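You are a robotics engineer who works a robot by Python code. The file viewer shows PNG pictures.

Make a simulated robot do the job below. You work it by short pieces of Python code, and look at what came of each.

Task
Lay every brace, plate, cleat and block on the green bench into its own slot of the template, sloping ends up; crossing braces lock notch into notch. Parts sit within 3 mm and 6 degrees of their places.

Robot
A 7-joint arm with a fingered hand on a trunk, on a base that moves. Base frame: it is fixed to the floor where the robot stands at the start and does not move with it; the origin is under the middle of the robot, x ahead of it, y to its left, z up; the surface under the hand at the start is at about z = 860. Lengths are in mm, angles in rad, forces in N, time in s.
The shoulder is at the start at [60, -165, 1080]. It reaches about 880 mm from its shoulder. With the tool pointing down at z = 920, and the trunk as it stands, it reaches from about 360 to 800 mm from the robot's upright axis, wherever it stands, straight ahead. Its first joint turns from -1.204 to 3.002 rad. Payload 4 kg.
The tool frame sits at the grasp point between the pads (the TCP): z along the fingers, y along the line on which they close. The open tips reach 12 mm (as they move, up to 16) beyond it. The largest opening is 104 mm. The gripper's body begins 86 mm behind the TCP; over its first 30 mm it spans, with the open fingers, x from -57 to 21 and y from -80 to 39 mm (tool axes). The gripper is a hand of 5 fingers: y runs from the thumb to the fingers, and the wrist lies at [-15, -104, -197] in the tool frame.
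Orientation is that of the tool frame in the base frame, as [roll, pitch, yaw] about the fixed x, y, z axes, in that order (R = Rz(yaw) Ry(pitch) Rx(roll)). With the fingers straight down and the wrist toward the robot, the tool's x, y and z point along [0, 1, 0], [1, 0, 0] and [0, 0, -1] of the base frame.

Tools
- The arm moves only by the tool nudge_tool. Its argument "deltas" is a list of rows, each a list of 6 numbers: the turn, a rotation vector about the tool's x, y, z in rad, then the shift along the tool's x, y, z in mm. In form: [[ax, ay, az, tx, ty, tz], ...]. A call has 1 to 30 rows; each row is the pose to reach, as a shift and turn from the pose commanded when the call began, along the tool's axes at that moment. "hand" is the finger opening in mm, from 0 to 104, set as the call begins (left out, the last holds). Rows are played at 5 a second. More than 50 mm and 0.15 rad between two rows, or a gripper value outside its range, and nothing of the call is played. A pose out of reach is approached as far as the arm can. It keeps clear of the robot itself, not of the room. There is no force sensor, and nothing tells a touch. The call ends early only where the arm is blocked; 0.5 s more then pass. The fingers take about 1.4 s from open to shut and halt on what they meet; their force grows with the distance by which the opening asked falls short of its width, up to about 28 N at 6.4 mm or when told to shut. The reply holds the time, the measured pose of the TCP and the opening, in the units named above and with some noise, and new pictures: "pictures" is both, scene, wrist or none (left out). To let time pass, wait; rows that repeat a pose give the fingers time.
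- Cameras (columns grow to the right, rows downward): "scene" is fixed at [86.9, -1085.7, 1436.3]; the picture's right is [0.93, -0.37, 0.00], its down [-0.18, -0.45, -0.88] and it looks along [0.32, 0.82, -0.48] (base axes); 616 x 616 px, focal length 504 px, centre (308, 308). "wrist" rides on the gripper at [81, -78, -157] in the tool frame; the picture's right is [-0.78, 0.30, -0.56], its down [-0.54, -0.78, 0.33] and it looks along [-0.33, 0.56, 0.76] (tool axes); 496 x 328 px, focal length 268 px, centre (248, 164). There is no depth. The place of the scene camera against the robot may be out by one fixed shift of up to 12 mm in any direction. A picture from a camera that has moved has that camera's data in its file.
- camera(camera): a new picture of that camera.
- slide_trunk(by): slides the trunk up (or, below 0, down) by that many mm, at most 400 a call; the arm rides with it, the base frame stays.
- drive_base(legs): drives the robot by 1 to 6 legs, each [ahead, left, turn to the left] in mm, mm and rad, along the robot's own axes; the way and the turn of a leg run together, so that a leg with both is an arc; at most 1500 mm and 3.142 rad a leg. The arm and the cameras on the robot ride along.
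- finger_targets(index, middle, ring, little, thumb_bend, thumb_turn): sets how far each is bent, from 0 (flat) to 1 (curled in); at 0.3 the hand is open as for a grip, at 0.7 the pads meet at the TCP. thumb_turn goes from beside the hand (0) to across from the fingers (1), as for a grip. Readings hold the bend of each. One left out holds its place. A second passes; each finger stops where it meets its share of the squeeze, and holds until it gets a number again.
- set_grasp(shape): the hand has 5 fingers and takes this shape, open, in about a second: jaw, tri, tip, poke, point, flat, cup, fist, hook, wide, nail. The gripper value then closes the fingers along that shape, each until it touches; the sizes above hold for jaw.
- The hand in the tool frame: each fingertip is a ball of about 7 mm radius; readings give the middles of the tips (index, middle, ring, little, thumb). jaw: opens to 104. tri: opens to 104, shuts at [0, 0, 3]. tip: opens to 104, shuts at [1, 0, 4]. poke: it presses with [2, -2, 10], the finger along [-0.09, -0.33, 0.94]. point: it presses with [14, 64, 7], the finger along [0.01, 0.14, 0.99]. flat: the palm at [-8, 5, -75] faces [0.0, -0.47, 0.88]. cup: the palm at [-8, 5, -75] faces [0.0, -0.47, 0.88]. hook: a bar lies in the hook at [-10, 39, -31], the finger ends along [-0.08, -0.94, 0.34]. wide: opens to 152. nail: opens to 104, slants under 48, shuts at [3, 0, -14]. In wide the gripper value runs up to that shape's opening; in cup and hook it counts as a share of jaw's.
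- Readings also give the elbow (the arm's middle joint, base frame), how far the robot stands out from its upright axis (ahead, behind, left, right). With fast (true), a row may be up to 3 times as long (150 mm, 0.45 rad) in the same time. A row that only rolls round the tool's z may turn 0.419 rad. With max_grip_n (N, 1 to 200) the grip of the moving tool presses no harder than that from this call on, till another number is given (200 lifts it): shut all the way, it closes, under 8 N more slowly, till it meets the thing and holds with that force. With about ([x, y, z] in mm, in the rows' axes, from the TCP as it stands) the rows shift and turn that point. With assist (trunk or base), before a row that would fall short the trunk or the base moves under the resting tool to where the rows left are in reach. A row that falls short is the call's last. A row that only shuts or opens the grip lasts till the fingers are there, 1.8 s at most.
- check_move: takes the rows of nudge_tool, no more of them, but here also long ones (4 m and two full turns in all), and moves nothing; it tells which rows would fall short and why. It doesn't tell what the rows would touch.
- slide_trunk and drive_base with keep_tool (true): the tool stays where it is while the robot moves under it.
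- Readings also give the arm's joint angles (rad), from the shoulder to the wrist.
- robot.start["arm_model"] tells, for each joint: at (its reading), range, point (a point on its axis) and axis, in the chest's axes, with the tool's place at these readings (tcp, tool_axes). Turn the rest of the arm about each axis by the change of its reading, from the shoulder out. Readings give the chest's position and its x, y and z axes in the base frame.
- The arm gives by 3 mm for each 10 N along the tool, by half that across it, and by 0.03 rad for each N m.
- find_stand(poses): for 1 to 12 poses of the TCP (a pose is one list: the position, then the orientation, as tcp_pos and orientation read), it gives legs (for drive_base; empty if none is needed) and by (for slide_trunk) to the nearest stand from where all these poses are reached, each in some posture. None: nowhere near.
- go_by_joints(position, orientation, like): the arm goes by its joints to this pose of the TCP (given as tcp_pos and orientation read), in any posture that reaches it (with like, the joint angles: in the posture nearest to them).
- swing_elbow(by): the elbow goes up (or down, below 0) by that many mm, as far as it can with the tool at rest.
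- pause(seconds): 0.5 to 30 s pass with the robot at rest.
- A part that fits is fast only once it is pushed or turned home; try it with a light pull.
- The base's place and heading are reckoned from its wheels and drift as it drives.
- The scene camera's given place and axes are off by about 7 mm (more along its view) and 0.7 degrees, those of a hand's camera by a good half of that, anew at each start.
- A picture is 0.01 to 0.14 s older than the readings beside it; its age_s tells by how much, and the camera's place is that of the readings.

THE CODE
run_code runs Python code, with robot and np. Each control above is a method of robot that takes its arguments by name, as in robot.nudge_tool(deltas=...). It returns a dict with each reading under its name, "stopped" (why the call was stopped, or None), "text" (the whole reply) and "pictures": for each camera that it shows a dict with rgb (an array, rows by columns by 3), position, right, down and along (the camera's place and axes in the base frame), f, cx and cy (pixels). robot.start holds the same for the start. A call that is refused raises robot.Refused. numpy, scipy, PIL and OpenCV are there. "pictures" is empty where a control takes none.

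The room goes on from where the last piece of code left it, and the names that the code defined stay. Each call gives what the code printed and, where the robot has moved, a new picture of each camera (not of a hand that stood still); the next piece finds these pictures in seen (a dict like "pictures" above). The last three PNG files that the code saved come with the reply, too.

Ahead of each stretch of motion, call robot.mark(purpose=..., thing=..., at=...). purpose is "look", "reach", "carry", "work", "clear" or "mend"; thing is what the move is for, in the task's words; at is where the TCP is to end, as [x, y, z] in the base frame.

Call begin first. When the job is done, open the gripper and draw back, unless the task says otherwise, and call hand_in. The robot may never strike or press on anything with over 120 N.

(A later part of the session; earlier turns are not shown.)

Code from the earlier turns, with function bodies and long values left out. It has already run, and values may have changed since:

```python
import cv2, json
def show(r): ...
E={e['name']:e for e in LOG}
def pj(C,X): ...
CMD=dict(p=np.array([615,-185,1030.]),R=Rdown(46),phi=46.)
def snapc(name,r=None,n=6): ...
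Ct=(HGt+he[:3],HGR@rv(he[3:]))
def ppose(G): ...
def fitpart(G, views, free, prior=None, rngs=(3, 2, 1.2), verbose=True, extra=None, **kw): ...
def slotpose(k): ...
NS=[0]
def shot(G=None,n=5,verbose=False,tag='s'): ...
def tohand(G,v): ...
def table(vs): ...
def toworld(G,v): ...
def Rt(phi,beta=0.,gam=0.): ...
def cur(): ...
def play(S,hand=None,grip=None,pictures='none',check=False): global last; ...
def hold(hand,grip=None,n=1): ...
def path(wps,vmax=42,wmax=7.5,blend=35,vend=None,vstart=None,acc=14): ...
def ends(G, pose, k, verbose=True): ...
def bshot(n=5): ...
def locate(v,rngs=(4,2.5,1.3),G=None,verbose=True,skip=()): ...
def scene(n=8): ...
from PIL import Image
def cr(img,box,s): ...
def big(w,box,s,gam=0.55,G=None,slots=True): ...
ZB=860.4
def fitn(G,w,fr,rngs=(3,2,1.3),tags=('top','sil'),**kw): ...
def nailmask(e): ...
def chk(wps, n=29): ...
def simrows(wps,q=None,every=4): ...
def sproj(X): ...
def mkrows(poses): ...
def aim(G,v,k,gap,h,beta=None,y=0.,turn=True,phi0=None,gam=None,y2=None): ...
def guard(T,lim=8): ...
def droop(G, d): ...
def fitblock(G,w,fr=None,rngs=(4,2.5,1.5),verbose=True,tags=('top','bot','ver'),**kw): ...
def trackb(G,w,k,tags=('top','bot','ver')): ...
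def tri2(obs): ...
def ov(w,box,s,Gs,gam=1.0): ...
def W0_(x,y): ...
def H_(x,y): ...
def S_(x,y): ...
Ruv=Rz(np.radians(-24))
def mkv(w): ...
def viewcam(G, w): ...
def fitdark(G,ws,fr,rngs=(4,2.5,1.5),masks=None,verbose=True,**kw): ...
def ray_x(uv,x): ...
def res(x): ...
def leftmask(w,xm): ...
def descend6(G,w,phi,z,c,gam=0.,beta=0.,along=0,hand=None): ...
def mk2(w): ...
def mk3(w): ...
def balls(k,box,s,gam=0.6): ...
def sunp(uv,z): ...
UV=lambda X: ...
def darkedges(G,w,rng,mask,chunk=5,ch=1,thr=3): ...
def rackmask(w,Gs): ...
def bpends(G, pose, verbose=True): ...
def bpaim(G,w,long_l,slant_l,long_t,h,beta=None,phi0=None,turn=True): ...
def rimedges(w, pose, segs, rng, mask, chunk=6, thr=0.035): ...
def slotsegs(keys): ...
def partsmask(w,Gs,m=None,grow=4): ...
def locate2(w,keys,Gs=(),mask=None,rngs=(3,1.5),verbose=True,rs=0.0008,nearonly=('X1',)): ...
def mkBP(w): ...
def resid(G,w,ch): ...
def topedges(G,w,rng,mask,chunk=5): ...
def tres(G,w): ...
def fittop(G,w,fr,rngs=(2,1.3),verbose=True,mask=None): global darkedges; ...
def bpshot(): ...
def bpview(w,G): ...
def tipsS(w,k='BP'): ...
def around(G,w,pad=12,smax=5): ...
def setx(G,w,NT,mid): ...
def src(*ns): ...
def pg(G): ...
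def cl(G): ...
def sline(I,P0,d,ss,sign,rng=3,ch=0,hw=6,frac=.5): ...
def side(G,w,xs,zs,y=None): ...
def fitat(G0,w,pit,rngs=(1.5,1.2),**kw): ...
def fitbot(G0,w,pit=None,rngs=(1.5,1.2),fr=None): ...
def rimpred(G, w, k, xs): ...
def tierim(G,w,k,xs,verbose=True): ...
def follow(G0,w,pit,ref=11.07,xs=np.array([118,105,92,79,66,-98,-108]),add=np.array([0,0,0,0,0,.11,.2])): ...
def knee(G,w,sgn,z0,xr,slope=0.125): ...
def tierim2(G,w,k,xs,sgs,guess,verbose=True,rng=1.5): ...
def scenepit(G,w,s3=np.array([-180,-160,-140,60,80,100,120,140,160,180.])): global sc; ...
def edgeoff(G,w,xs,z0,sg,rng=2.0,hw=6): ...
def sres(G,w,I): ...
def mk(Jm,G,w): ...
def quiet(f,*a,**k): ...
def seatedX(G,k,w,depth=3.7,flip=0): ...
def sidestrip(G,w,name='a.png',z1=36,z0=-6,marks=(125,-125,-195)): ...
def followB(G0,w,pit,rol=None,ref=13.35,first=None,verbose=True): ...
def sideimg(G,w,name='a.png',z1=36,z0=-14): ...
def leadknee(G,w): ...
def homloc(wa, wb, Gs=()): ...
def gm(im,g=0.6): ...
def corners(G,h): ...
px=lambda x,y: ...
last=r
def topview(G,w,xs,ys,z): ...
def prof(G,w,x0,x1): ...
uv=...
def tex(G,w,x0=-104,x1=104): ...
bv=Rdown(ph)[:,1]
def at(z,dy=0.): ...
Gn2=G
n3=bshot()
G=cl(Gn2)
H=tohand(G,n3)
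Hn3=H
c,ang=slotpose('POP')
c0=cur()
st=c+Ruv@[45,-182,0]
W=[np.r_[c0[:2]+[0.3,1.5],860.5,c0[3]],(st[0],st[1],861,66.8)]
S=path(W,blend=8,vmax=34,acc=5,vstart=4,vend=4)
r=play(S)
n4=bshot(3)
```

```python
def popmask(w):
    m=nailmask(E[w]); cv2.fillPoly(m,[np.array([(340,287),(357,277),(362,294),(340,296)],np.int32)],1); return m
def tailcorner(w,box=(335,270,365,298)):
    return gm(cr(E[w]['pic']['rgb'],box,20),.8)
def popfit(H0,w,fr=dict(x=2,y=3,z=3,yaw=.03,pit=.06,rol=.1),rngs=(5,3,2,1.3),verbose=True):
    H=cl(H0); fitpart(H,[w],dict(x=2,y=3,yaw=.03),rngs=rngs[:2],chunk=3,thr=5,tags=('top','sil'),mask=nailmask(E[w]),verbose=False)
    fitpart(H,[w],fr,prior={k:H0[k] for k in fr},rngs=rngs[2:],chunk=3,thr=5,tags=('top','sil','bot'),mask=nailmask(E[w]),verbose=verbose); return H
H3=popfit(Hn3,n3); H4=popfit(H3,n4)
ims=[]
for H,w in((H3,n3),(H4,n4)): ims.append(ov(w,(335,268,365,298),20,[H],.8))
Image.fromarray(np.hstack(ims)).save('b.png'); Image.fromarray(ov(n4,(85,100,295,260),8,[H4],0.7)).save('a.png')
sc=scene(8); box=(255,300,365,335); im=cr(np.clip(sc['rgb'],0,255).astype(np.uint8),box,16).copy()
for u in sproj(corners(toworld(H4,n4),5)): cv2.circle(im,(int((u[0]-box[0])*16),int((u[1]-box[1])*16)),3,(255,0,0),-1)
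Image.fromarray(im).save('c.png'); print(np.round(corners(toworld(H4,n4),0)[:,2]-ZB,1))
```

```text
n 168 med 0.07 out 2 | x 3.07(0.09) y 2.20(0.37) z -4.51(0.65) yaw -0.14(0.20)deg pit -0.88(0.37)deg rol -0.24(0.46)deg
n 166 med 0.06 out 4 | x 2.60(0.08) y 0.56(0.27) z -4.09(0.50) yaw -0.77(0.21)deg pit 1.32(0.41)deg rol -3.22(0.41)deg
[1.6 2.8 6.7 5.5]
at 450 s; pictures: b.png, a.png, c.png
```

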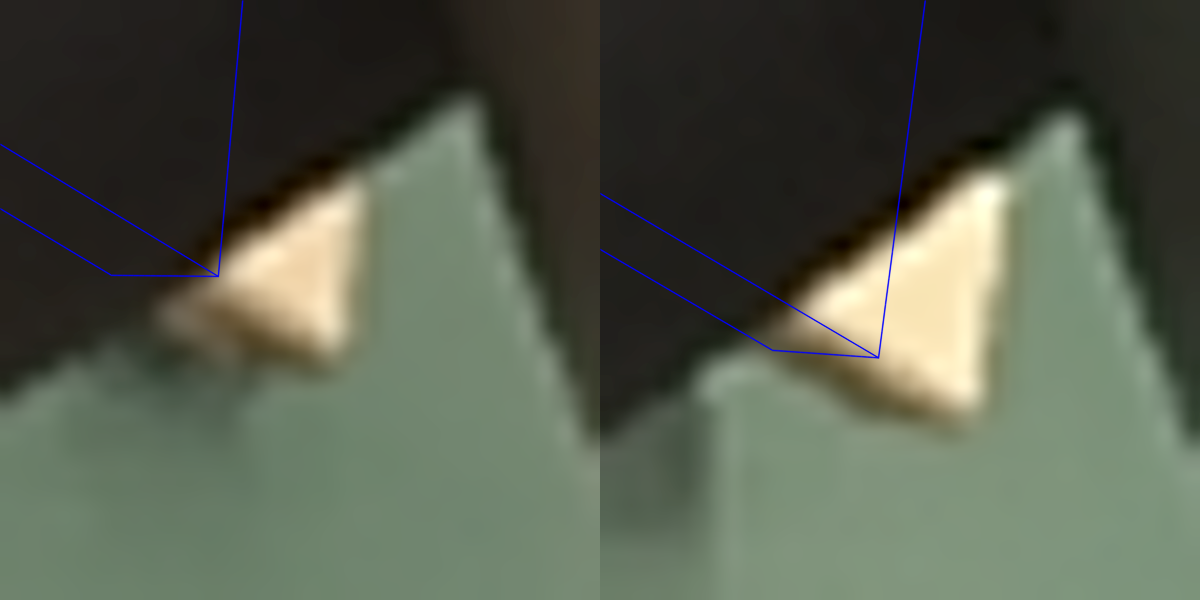

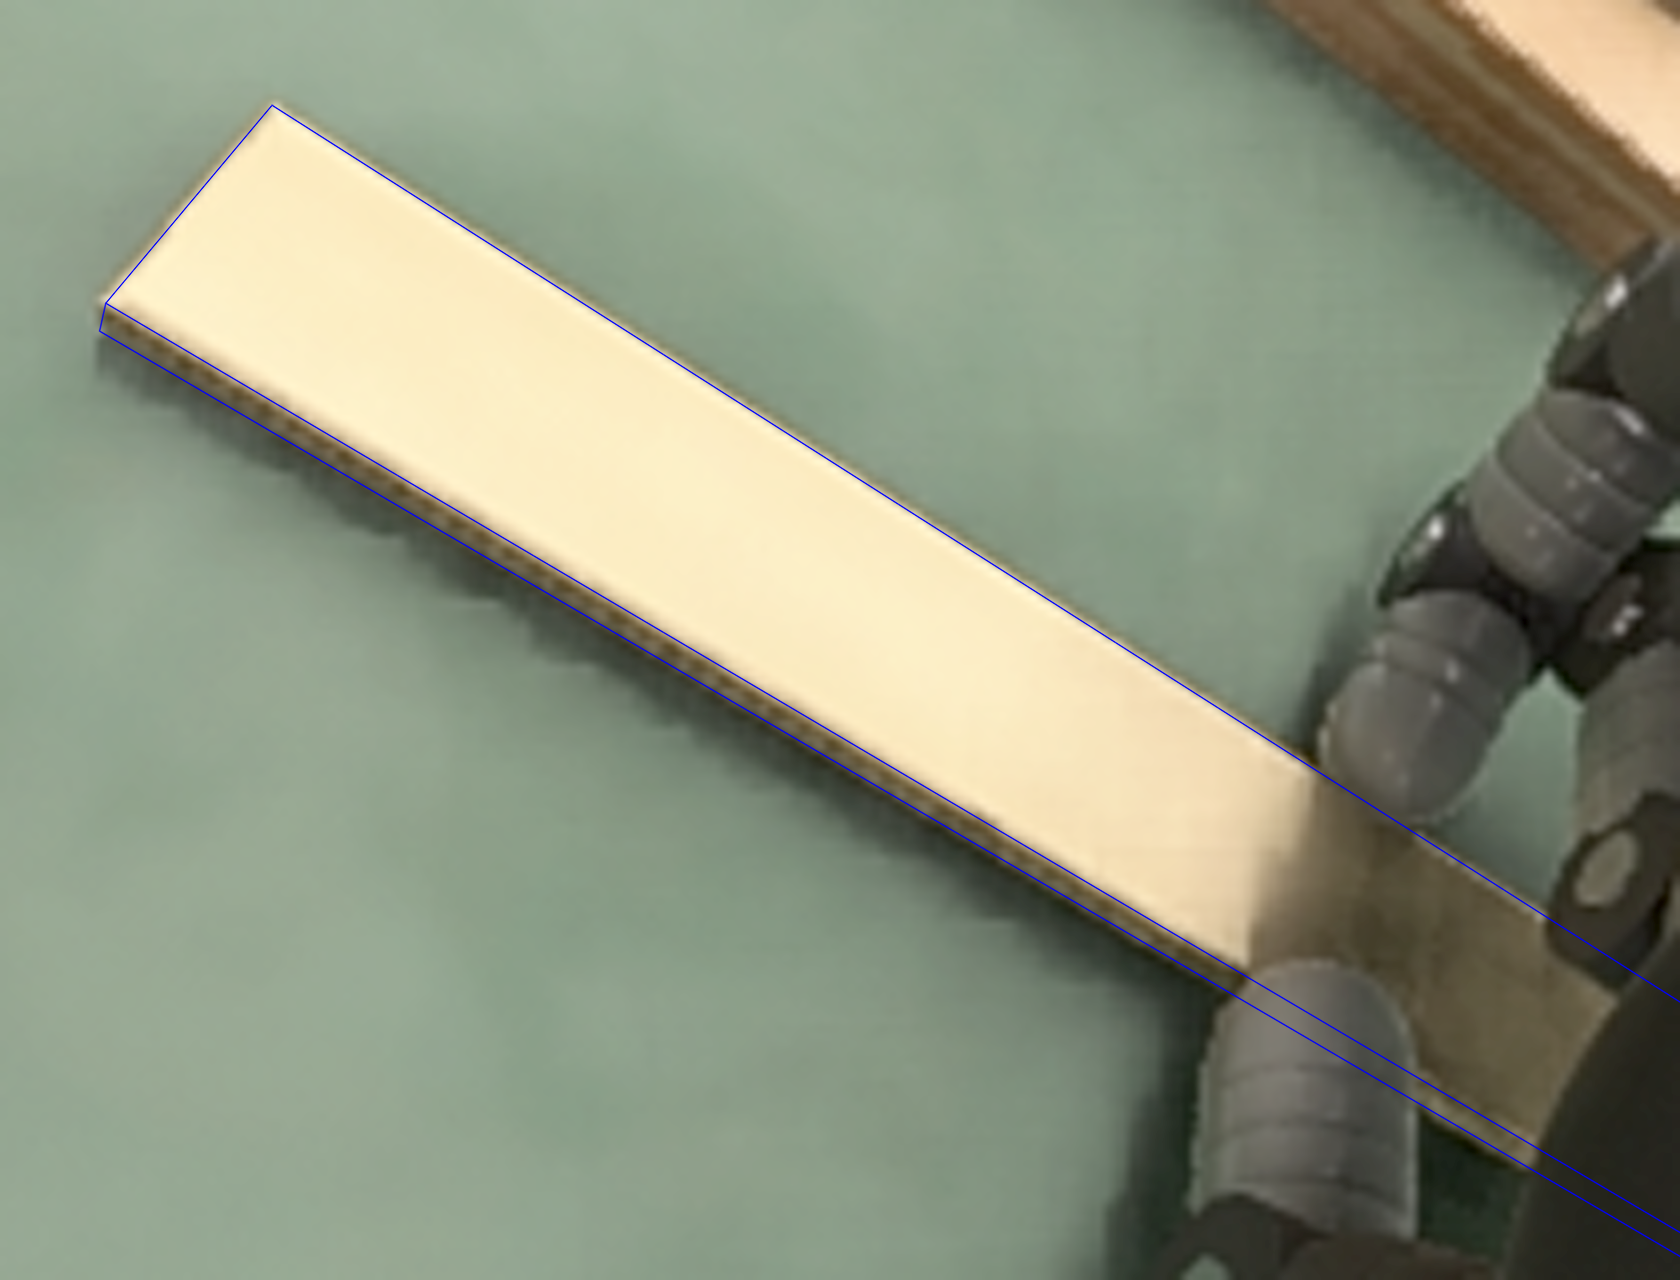

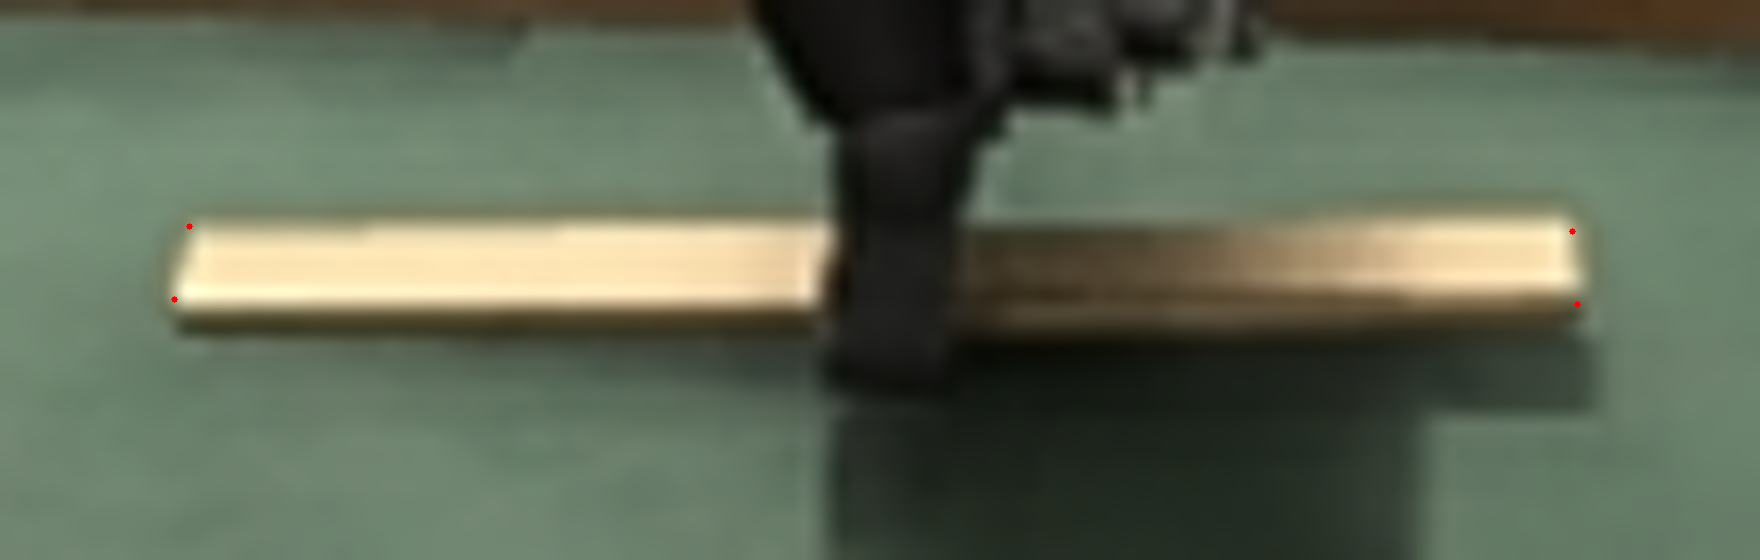

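```python
Hc=cl(Hn3); fitpart(Hc,[n3],dict(x=2,y=2,yaw=.02,W=1,H=1),rngs=(2,1.3),chunk=3,thr=5,tags=('top','sil','bot'),mask=nailmask(E[n3]))
def tcorner(H):
    p,R=ppose(H); P=[p+R@[sx*100,sy*H['W']/2,H['H']] for sx in(1,-1) for sy in(1,-1)]; P=min(P,key=lambda q:q[0]+3*q[1]); return pj(Ct,P)
print(tcorner(Hc)); off=np.array([352.25,286.1])-tcorner(Hc); print(off)
for dz in (-0.5,0.5,1.5,2.5):
    best=None
    for pit in np.arange(0,5,.5):
        H=cl(Hc); H.update(y=-0.8+0.5*dz,z=Hc['z']+dz,pit=np.radians(pit),yaw=np.radians(-0.3-0.45*(pit-0.2)),rol=np.radians(-3))
        fitpart(H,[n4],dict(x=2,y=2,yaw=.02,rol=.1),rngs=(3,1.5),chunk=3,thr=5,tags=('top','sil','bot'),mask=nailmask(E[n4]),verbose=False); e=tcorner(H)+off-[354.0,289.0]
        if best is None or np.linalg.norm(e)<best[0]: best=(np.linalg.norm(e),pit,H)
    H=best[2]; print(dz,'pit',best[1],'err %.2f'%best[0],'heights',np.round(corners(toworld(H,n4),0)[:,2]-ZB,1),end=' '); fitpart(H,[n4],dict(x=2,y=2,yaw=.02,rol=.1),rngs=(1.3,),chunk=3,thr=5,tags=('top','sil','bot'),mask=nailmask(E[n4]))
H=cl(H4); H.update(W=Hc['W'],H=Hc['H']); fitpart(H,[n4],dict(x=2,y=2,yaw=.02,rol=.1,z=3,pit=.05),rngs=(2,1.3),chunk=3,thr=5,tags=('top','sil','bot'),mask=nailmask(E[n4])); print(tcorner(H)+off-[354.0,289.0],np.round(corners(toworld(H,n4),0)[:,2]-ZB,1))
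Image.fromarray(np.hstack([gm(cr(E[w]['pic']['rgb'],(85,100,165,180),12),.8) for w in (n3,n4)])).save('a.png')
```

```text
n 169 med 0.07 out 2 | x 2.79(0.03) y 0.50(0.06) yaw -0.69(0.03)deg W 18.79(0.04) H 4.81(0.10)
[351.3001091  285.25946255]
[0.9498909  0.84053745]
-0.5 pit 0.5 err 0.24 heights [7.7 8.  9.  8.8] n 166 med 0.08 out 2 | x 1.89(0.03) y -1.72(0.03) yaw -0.31(0.03)deg rol -0.50(0.17)deg
0.5 pit 1.5 err 0.13 heights [ 4.7  5.6 10.1  9.2] n 166 med 0.08 out 3 | x 2.22(0.03) y -1.10(0.03) yaw -0.85(0.03)deg rol -2.17(0.18)deg
1.5 pit 2.5 err 0.53 heights [ 1.7  3.1 11.1  9.7] n 166 med 0.07 out 2 | x 2.59(0.03) y -0.52(0.03) yaw -1.41(0.03)deg rol -3.92(0.21)deg
2.5 pit 3.0 err 0.84 heights [-0.4  1.5 11.2  9.4] n 165 med 0.12 out 4 | x 2.86(0.03) y 0.05(0.04) yaw -1.72(0.03)deg rol -5.30(0.23)deg
n 168 med 0.07 out 3 | x 2.33(0.08) y -0.67(0.27) yaw -0.85(0.20)deg rol -2.78(0.42)deg z -6.54(0.50) pit 1.47(0.40)deg
[-1.132481   -0.45567734] [3.9 4.9 9.3 8.3]
at 450 s; pictures: a.png
```

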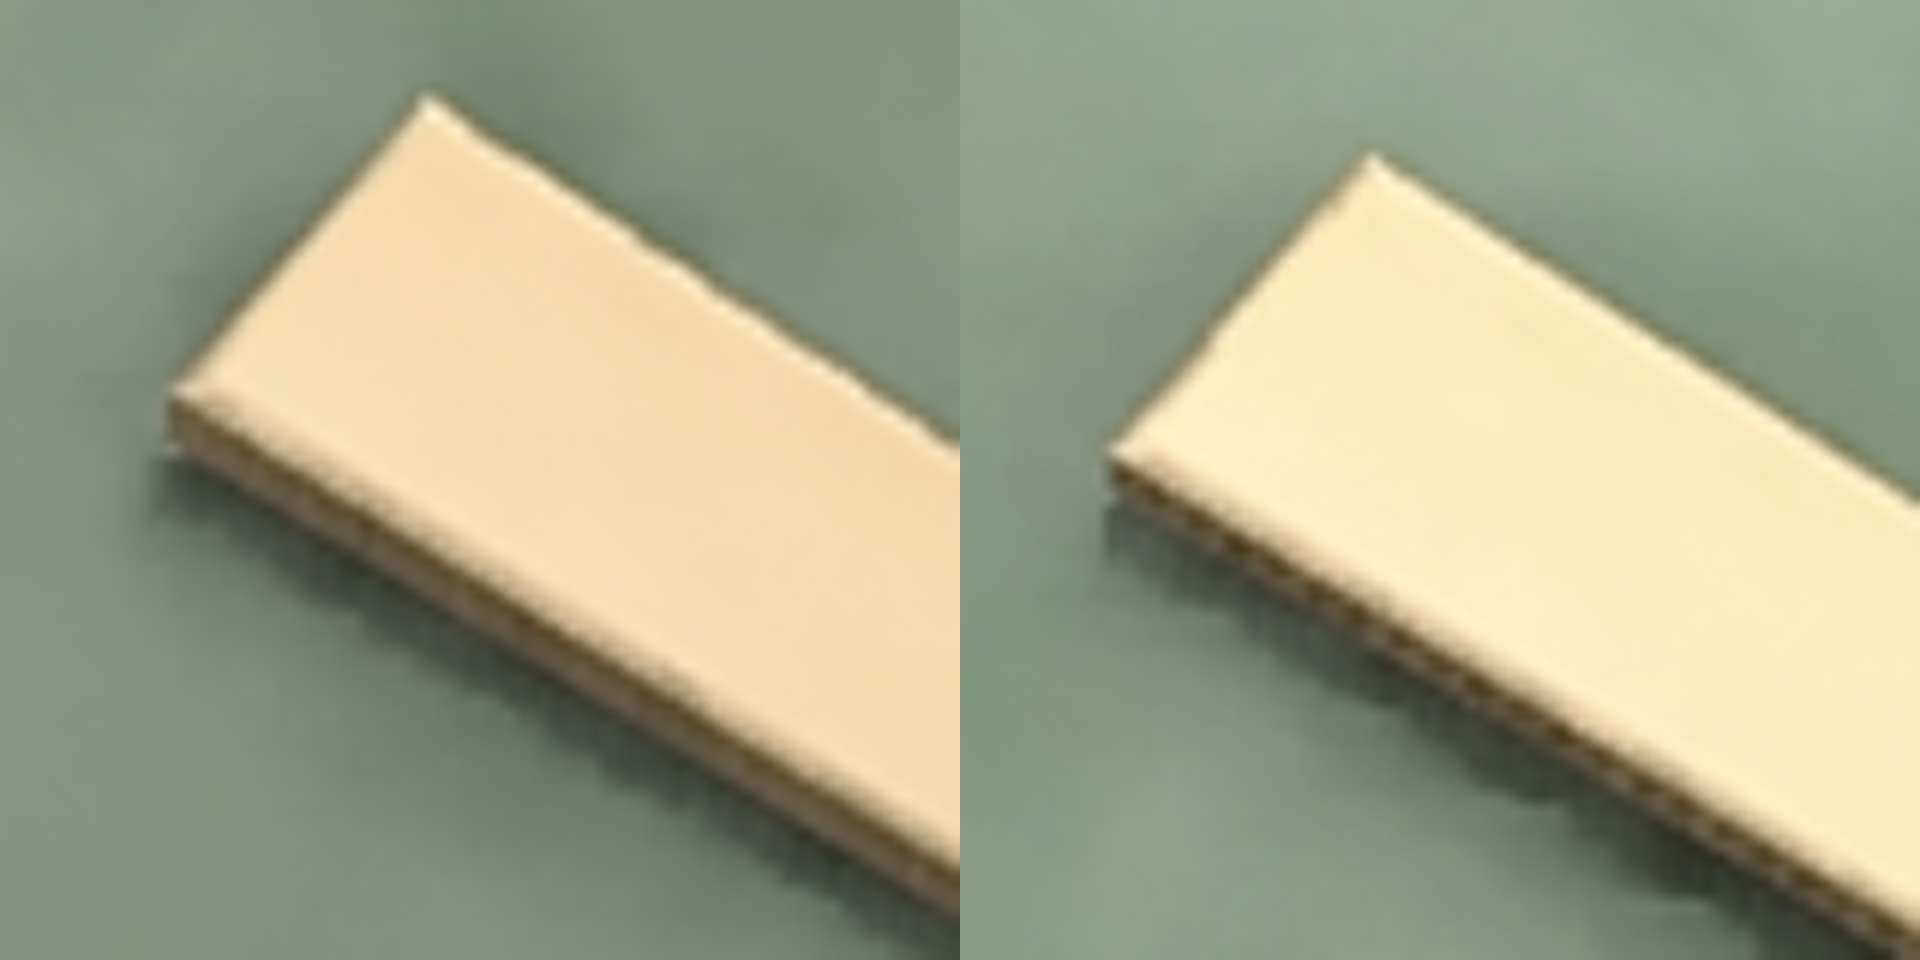

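```python
GH=cl(Hc); GH.update(z=Hc['z']+0.9,pit=np.radians(1.8),y=-0.9,yaw=np.radians(-1.0),rol=np.radians(-2.7)); fitpart(GH,[n4],dict(x=2,y=2,yaw=.02,rol=.1),rngs=(2,1.3),chunk=3,thr=5,tags=('top','sil','bot'),mask=nailmask(E[n4])); GH['W']=18.8
T=aim(GH,None,'POP',gap=1.5,h=5,beta=0.3,phi0=67,gam=0); print(T); ends(GH,(T[:3],Rt(*T[3:])),'POP')
c0=cur(); W=[np.r_[c0[:2]+[8,10],897,c0[3]],np.r_[T[:2]+[0,-6],898,T[3],.2,0],T]
S=path(W,blend=22,vmax=32,acc=5.5,vstart=4,vend=4); print(len(S)); print(np.round(np.c_[(S[:,:3]-c)@Ruv[:,1],S[:,2]]).T)
t=robot.check_move(deltas=mkrows([(s[:3],Rt(*s[3:])) for s in S]))['text']; print(t[:40]); assert 'every row' in t
r=play(np.vstack([S,S[-1:]])); show(r); print(r['fingertips'])
NS[0]+=1; v='s'+str(NS[0]); snapc(v,n=3); p1=v; print(E[v]['r']['time'],E[v]['r']['opening'])
locate(v,G=GH,verbose=True); ends(GH,E[v]['pose'],'POP')
a,b=big(v,(40,20,400,310),5,G=GH,gam=0.8); Image.fromarray(b).save('a.png')
```

```text
n 167 med 0.08 out 2 | x 2.34(0.03) y -0.87(0.03) yaw -1.02(0.03)deg rol -2.75(0.19)deg
[494.1027966   26.03538921 887.68467734  67.00547624   0.3          0.        ]
POP lead gap 1.50 y -0.00 h 5.00 | tail gap -0.67 y 0.00 h 12.33 | turn 0.00 roll -2.8
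12
[[-180. -176. -168. -148. -122.  -93.  -65.  -41.  -22.   -8.   -1.    1.]
 [ 867.  878.  891.  897.  897.  897.  898.  898.  898.  896.  892.  888.]]
every row is in reach
fingertips at the 
t 453.1 tcp [494.7  27.  889.4] phi 66.99 z-ax [ 0.005  0.001 -1.   ] open 14.0 stopped None
  q [1.119, 1.29, -1.672, 2.276, 0.953, -0.62, 0.241] elbow [370.9, -361.3, 1193.3] chest [98.2, 68.7, 1245.1]
[[3.2, 13.8, -12.9], [-9.0, -3.3, -56.0], [-25.2, -4.7, -64.0], [-36.3, -6.6, -69.4], [1.7, -17.1, -15.1]]
453.1 14.0
s177 n 60 10 med 0.05 out 0 vs readings [ 0.2 -0.8 -2. ] [-0.8 -0.3 -2.1] sd [0.05 0.04 0.11] | vs cmd [ 0.41  0.68 -0.44]
POP lead gap 1.60 y 1.01 h 4.61 | tail gap -0.77 y 0.53 h 11.84 | turn -0.14 roll -2.9
at 453 s; pictures: scene, wrist, a.png
```

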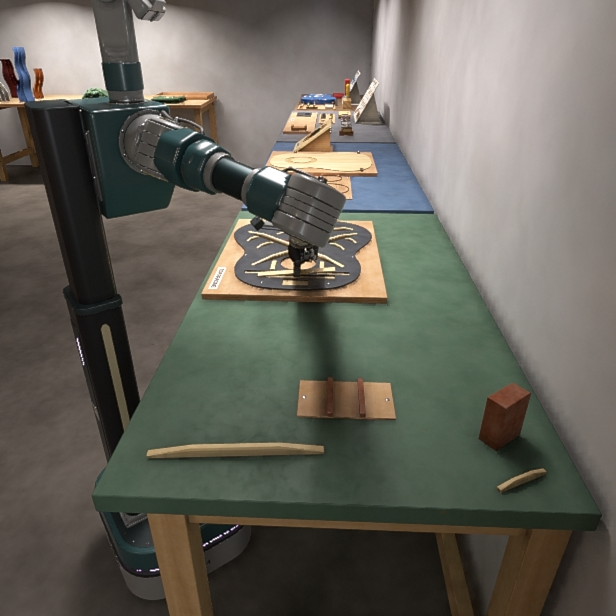

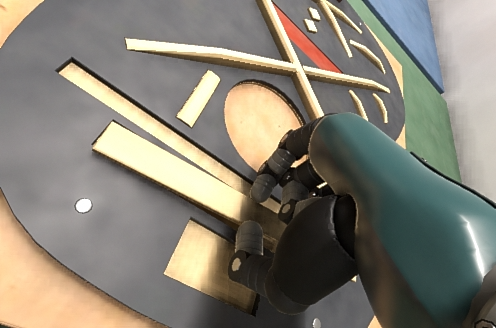

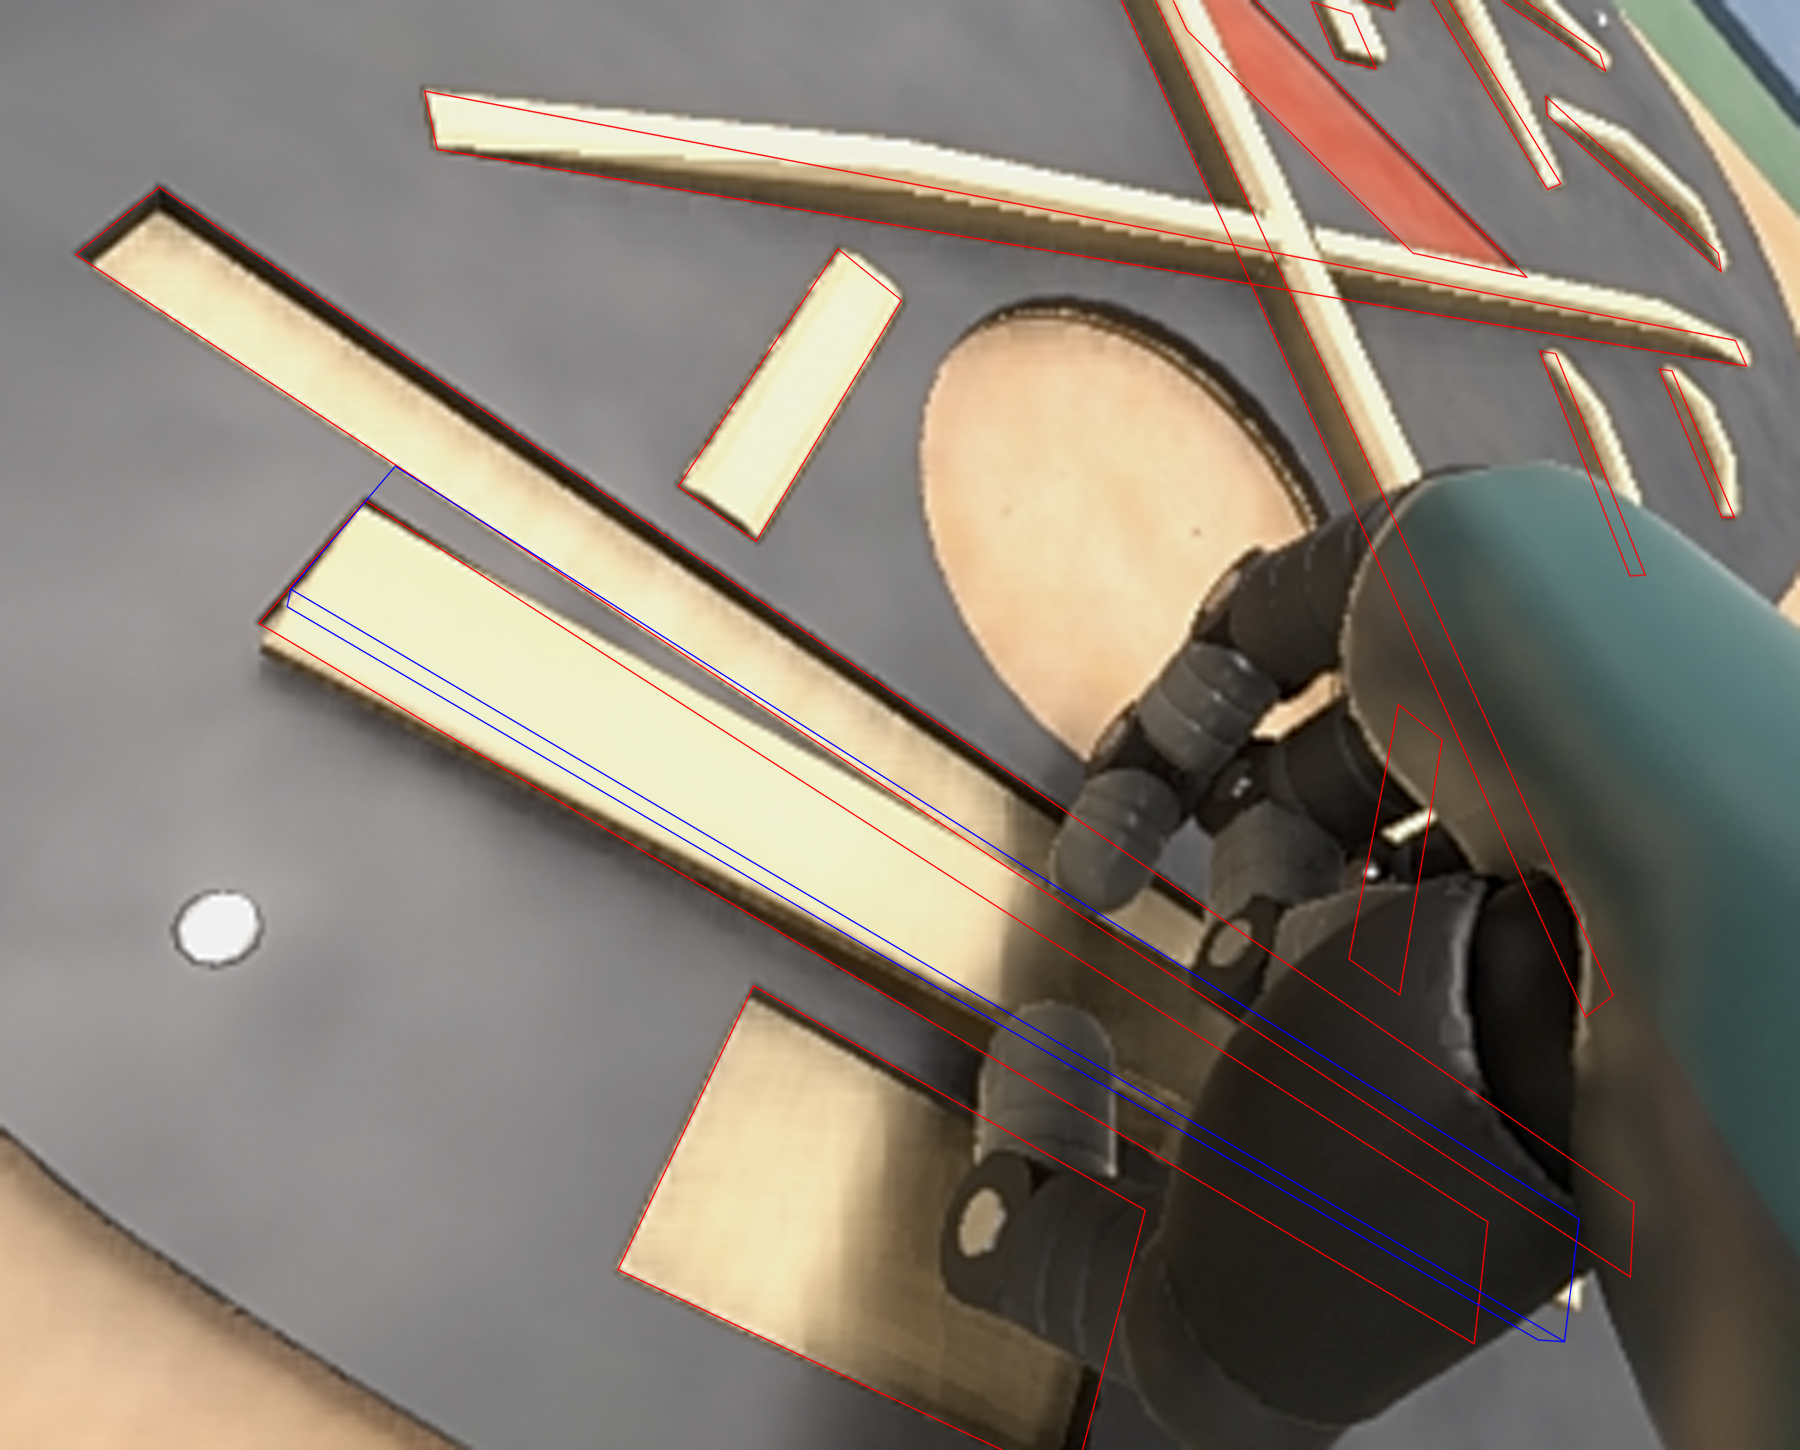

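```python
def tc_meas(w,guess):
    return gm(cr(E[w]['pic']['rgb'],(335,262,365,292),20),.8)
def popfit2(H0,w,tc,pits=np.arange(0,7,.5),dz=0.,yaw0=None,rngs=(4,2.5,1.3),tags=('top','sil','bot')):
    out=[]
    for pit in pits:
        H=cl(H0); H.update(z=H0['z']+dz,y=H0['y']+.5*dz,pit=np.radians(pit),yaw=(H0['yaw'] if yaw0 is None else np.radians(yaw0))-0.5*(np.radians(pit)-H0['pit']))
        fitpart(H,[w],dict(x=2,y=2,yaw=.04,rol=.05),rngs=rngs,chunk=3,thr=5,tags=tags,mask=nailmask(E[w]),verbose=False); out.append((np.linalg.norm(tcorner(H)+off-tc),pit,H))
    e,pit,H=min(out,key=lambda q:q[0]); print('dz',dz,'pit',pit,'err %.2f'%e,end=' '); fitpart(H,[w],dict(x=2,y=2,yaw=.04,rol=.05),rngs=(1.3,),chunk=3,thr=5,tags=tags,mask=nailmask(E[w])); ends(H,E[w]['pose'],'POP'); return H
Hs=[popfit2(GH,p1,np.array([355.6,281.6]),dz=dz,yaw0=2.5) for dz in (0,1,2)]
a=ov(p1,(335,262,365,292),20,[Hs[1]],.8); Image.fromarray(a).save('b.png')
a,b=big(p1,(80,105,290,250),8,G=Hs[1],gam=0.7); Image.fromarray(b).save('a.png')
sc=scene(8); box=(245,258,360,295); im=cr(np.clip(sc['rgb'],0,255).astype(np.uint8),box,16).copy()
for H,col in zip(Hs,((255,0,0),(0,255,0),(0,0,255))):
    for u in sproj(corners(toworld(H,p1),5)): cv2.circle(im,(int((u[0]-box[0])*16),int((u[1]-box[1])*16)),3,col,-1)
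Image.fromarray(im).save('c.png')
```

```text
dz 0 pit 2.0 err 0.31 n 164 med 0.07 out 11 | x 2.01(0.04) y -1.11(0.04) yaw 2.58(0.03)deg rol -1.63(0.20)deg
POP lead gap 2.13 y -5.50 h 4.25 | tail gap -0.91 y 6.56 h 12.21 | turn 3.46 roll -1.9
dz 1 pit 3.0 err 0.18 n 152 med 0.08 out 10 | x 2.35(0.04) y -0.57(0.04) yaw 2.05(0.03)deg rol -3.44(0.22)deg
POP lead gap 1.82 y -4.04 h 1.51 | tail gap -0.53 y 6.17 h 12.95 | turn 2.93 roll -3.8
dz 2 pit 4.0 err 0.38 n 121 med 0.13 out 13 | x 2.72(0.04) y 0.04(0.05) yaw 1.57(0.04)deg rol -5.47(0.26)deg
POP lead gap 1.52 y -2.57 h -1.23 | tail gap -0.08 y 5.93 h 13.69 | turn 2.44 roll -5.8
at 453 s; pictures: b.png, a.png, c.png
```

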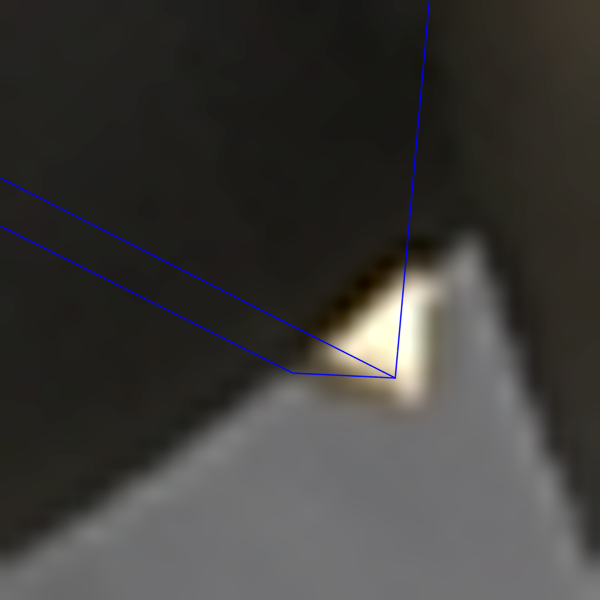

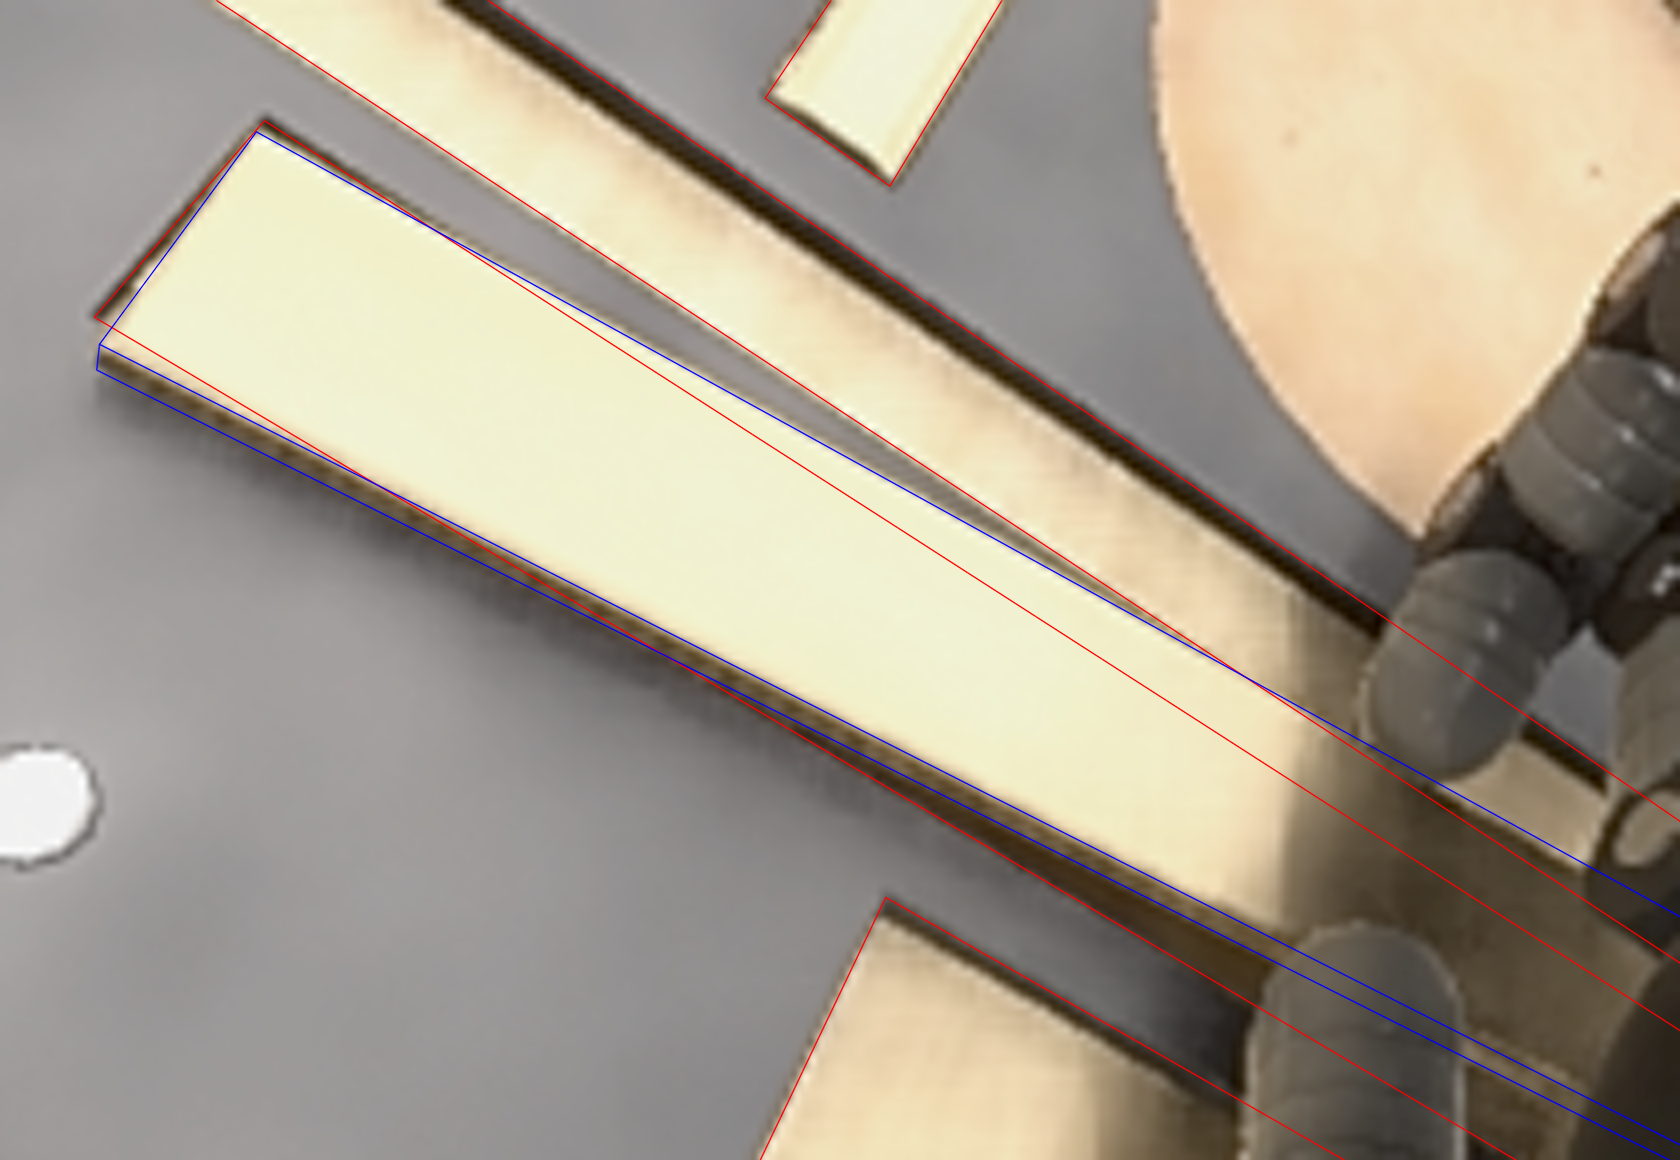

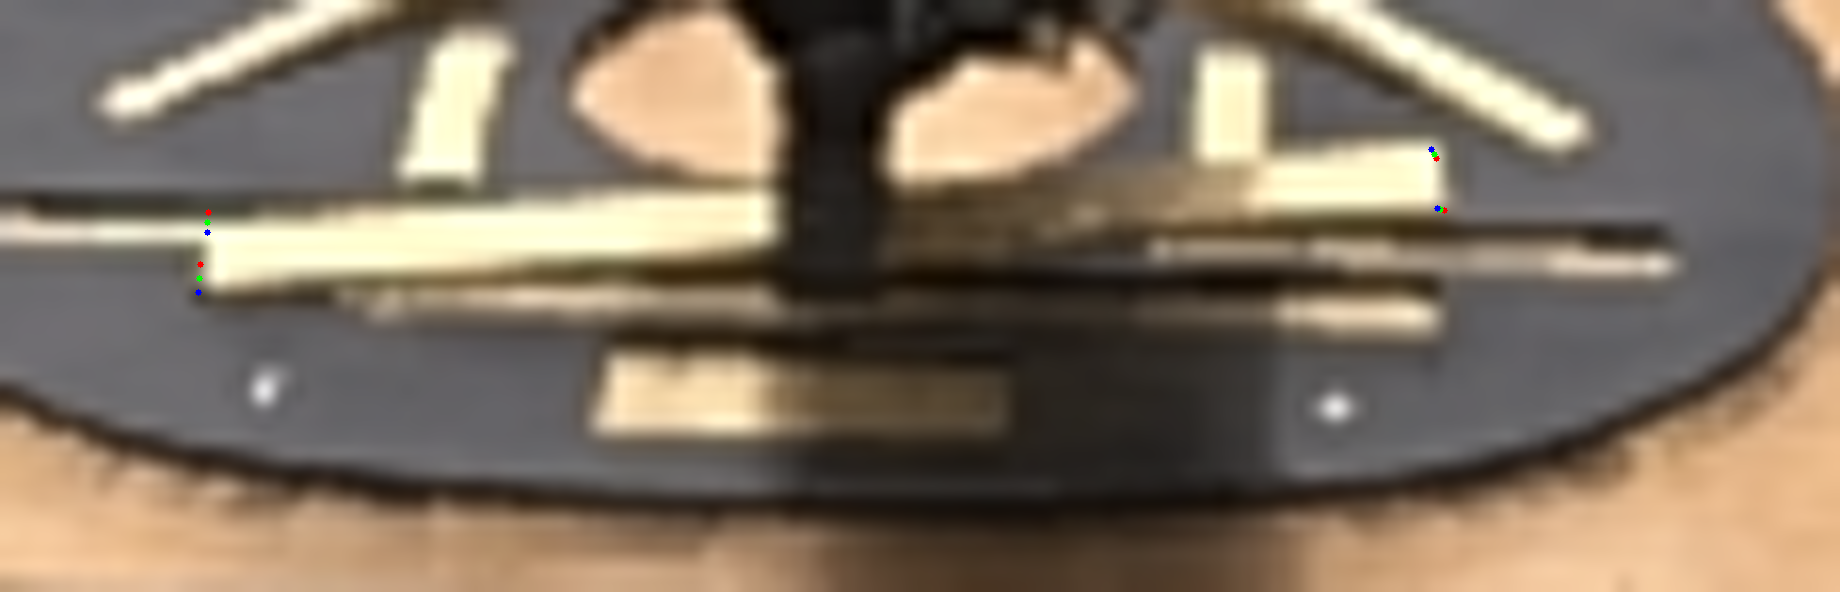

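```python
GH=popfit2(GH,p1,np.array([355.6,281.6]),dz=1.4,yaw0=2.5,pits=[3.4])
T=aim(GH,p1,'POP',gap=1.2,h=-2.2,y=1.2,y2=-1.0,turn=True); print(np.round(T-cur(),2)); guard(T)
T0=cur(); play([T0+(T-T0)*np.array([.5,.5,.1,.4,1,1]),T0+(T-T0)*np.array([1,1,.3,.8,1,1]),T0+(T-T0)*np.array([1,1,.7,1,1,1]),T,T]); v=shot(GH,n=4); p2=v; table([p1,p2]); print(last['opening'])
ends(GH,E[v]['pose'],'POP')
Image.fromarray(ov(v,(335,262,365,292),20,[GH],.8)).save('b.png')
a,b=big(v,(80,100,290,250),8,G=GH,gam=0.7); Image.fromarray(b).save('a.png')
def popscene(Hs,w):
    global sc
    sc=scene(8); box=(245,258,360,295); im=cr(np.clip(sc['rgb'],0,255).astype(np.uint8),box,16).copy()
    for H,col in zip(Hs,((255,0,0),(0,255,0),(0,0,255))):
        for u in sproj(corners(toworld(H,w) if H.get('hand') else H,5)): cv2.circle(im,(int((u[0]-box[0])*16),int((u[1]-box[1])*16)),3,col,-1)
    Image.fromarray(im).save('c.png')
popscene([GH],v)
```

```text
dz 1.4 pit 3.4 err 0.33 n 137 med 0.10 out 10 | x 2.50(0.04) y -0.36(0.04) yaw 1.84(0.03)deg rol -4.18(0.24)deg
POP lead gap 1.70 y -3.44 h 0.41 | tail gap -0.36 y 6.01 h 13.24 | turn 2.71 roll -4.5
[-0.88 -1.06 -2.63 -3.34  0.    0.  ]
 s177 t 453.1 off[ 0.41  0.68 -0.44  3.16 -0.84 -2.25] [1.119, 1.29, -1.672, 2.276, 0.953, -0.62, 0.241]
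 s178 t 454.2 off[-0.32 -0.14 -0.60  0.61  2.13  1.38] dcmd[ -0.88  -1.06  -2.63 -58.38] dact[ -1.61  -1.88  -2.79 -54.74] [1.087, 1.293, -1.656, 2.292, 0.866, -0.639, 0.351]
13.1
POP lead gap 0.86 y -0.22 h -2.19 | tail gap 0.23 y -1.64 h 10.27 | turn -0.41 roll -4.1
at 454 s; pictures: scene, wrist, b.png, a.png, c.png
```

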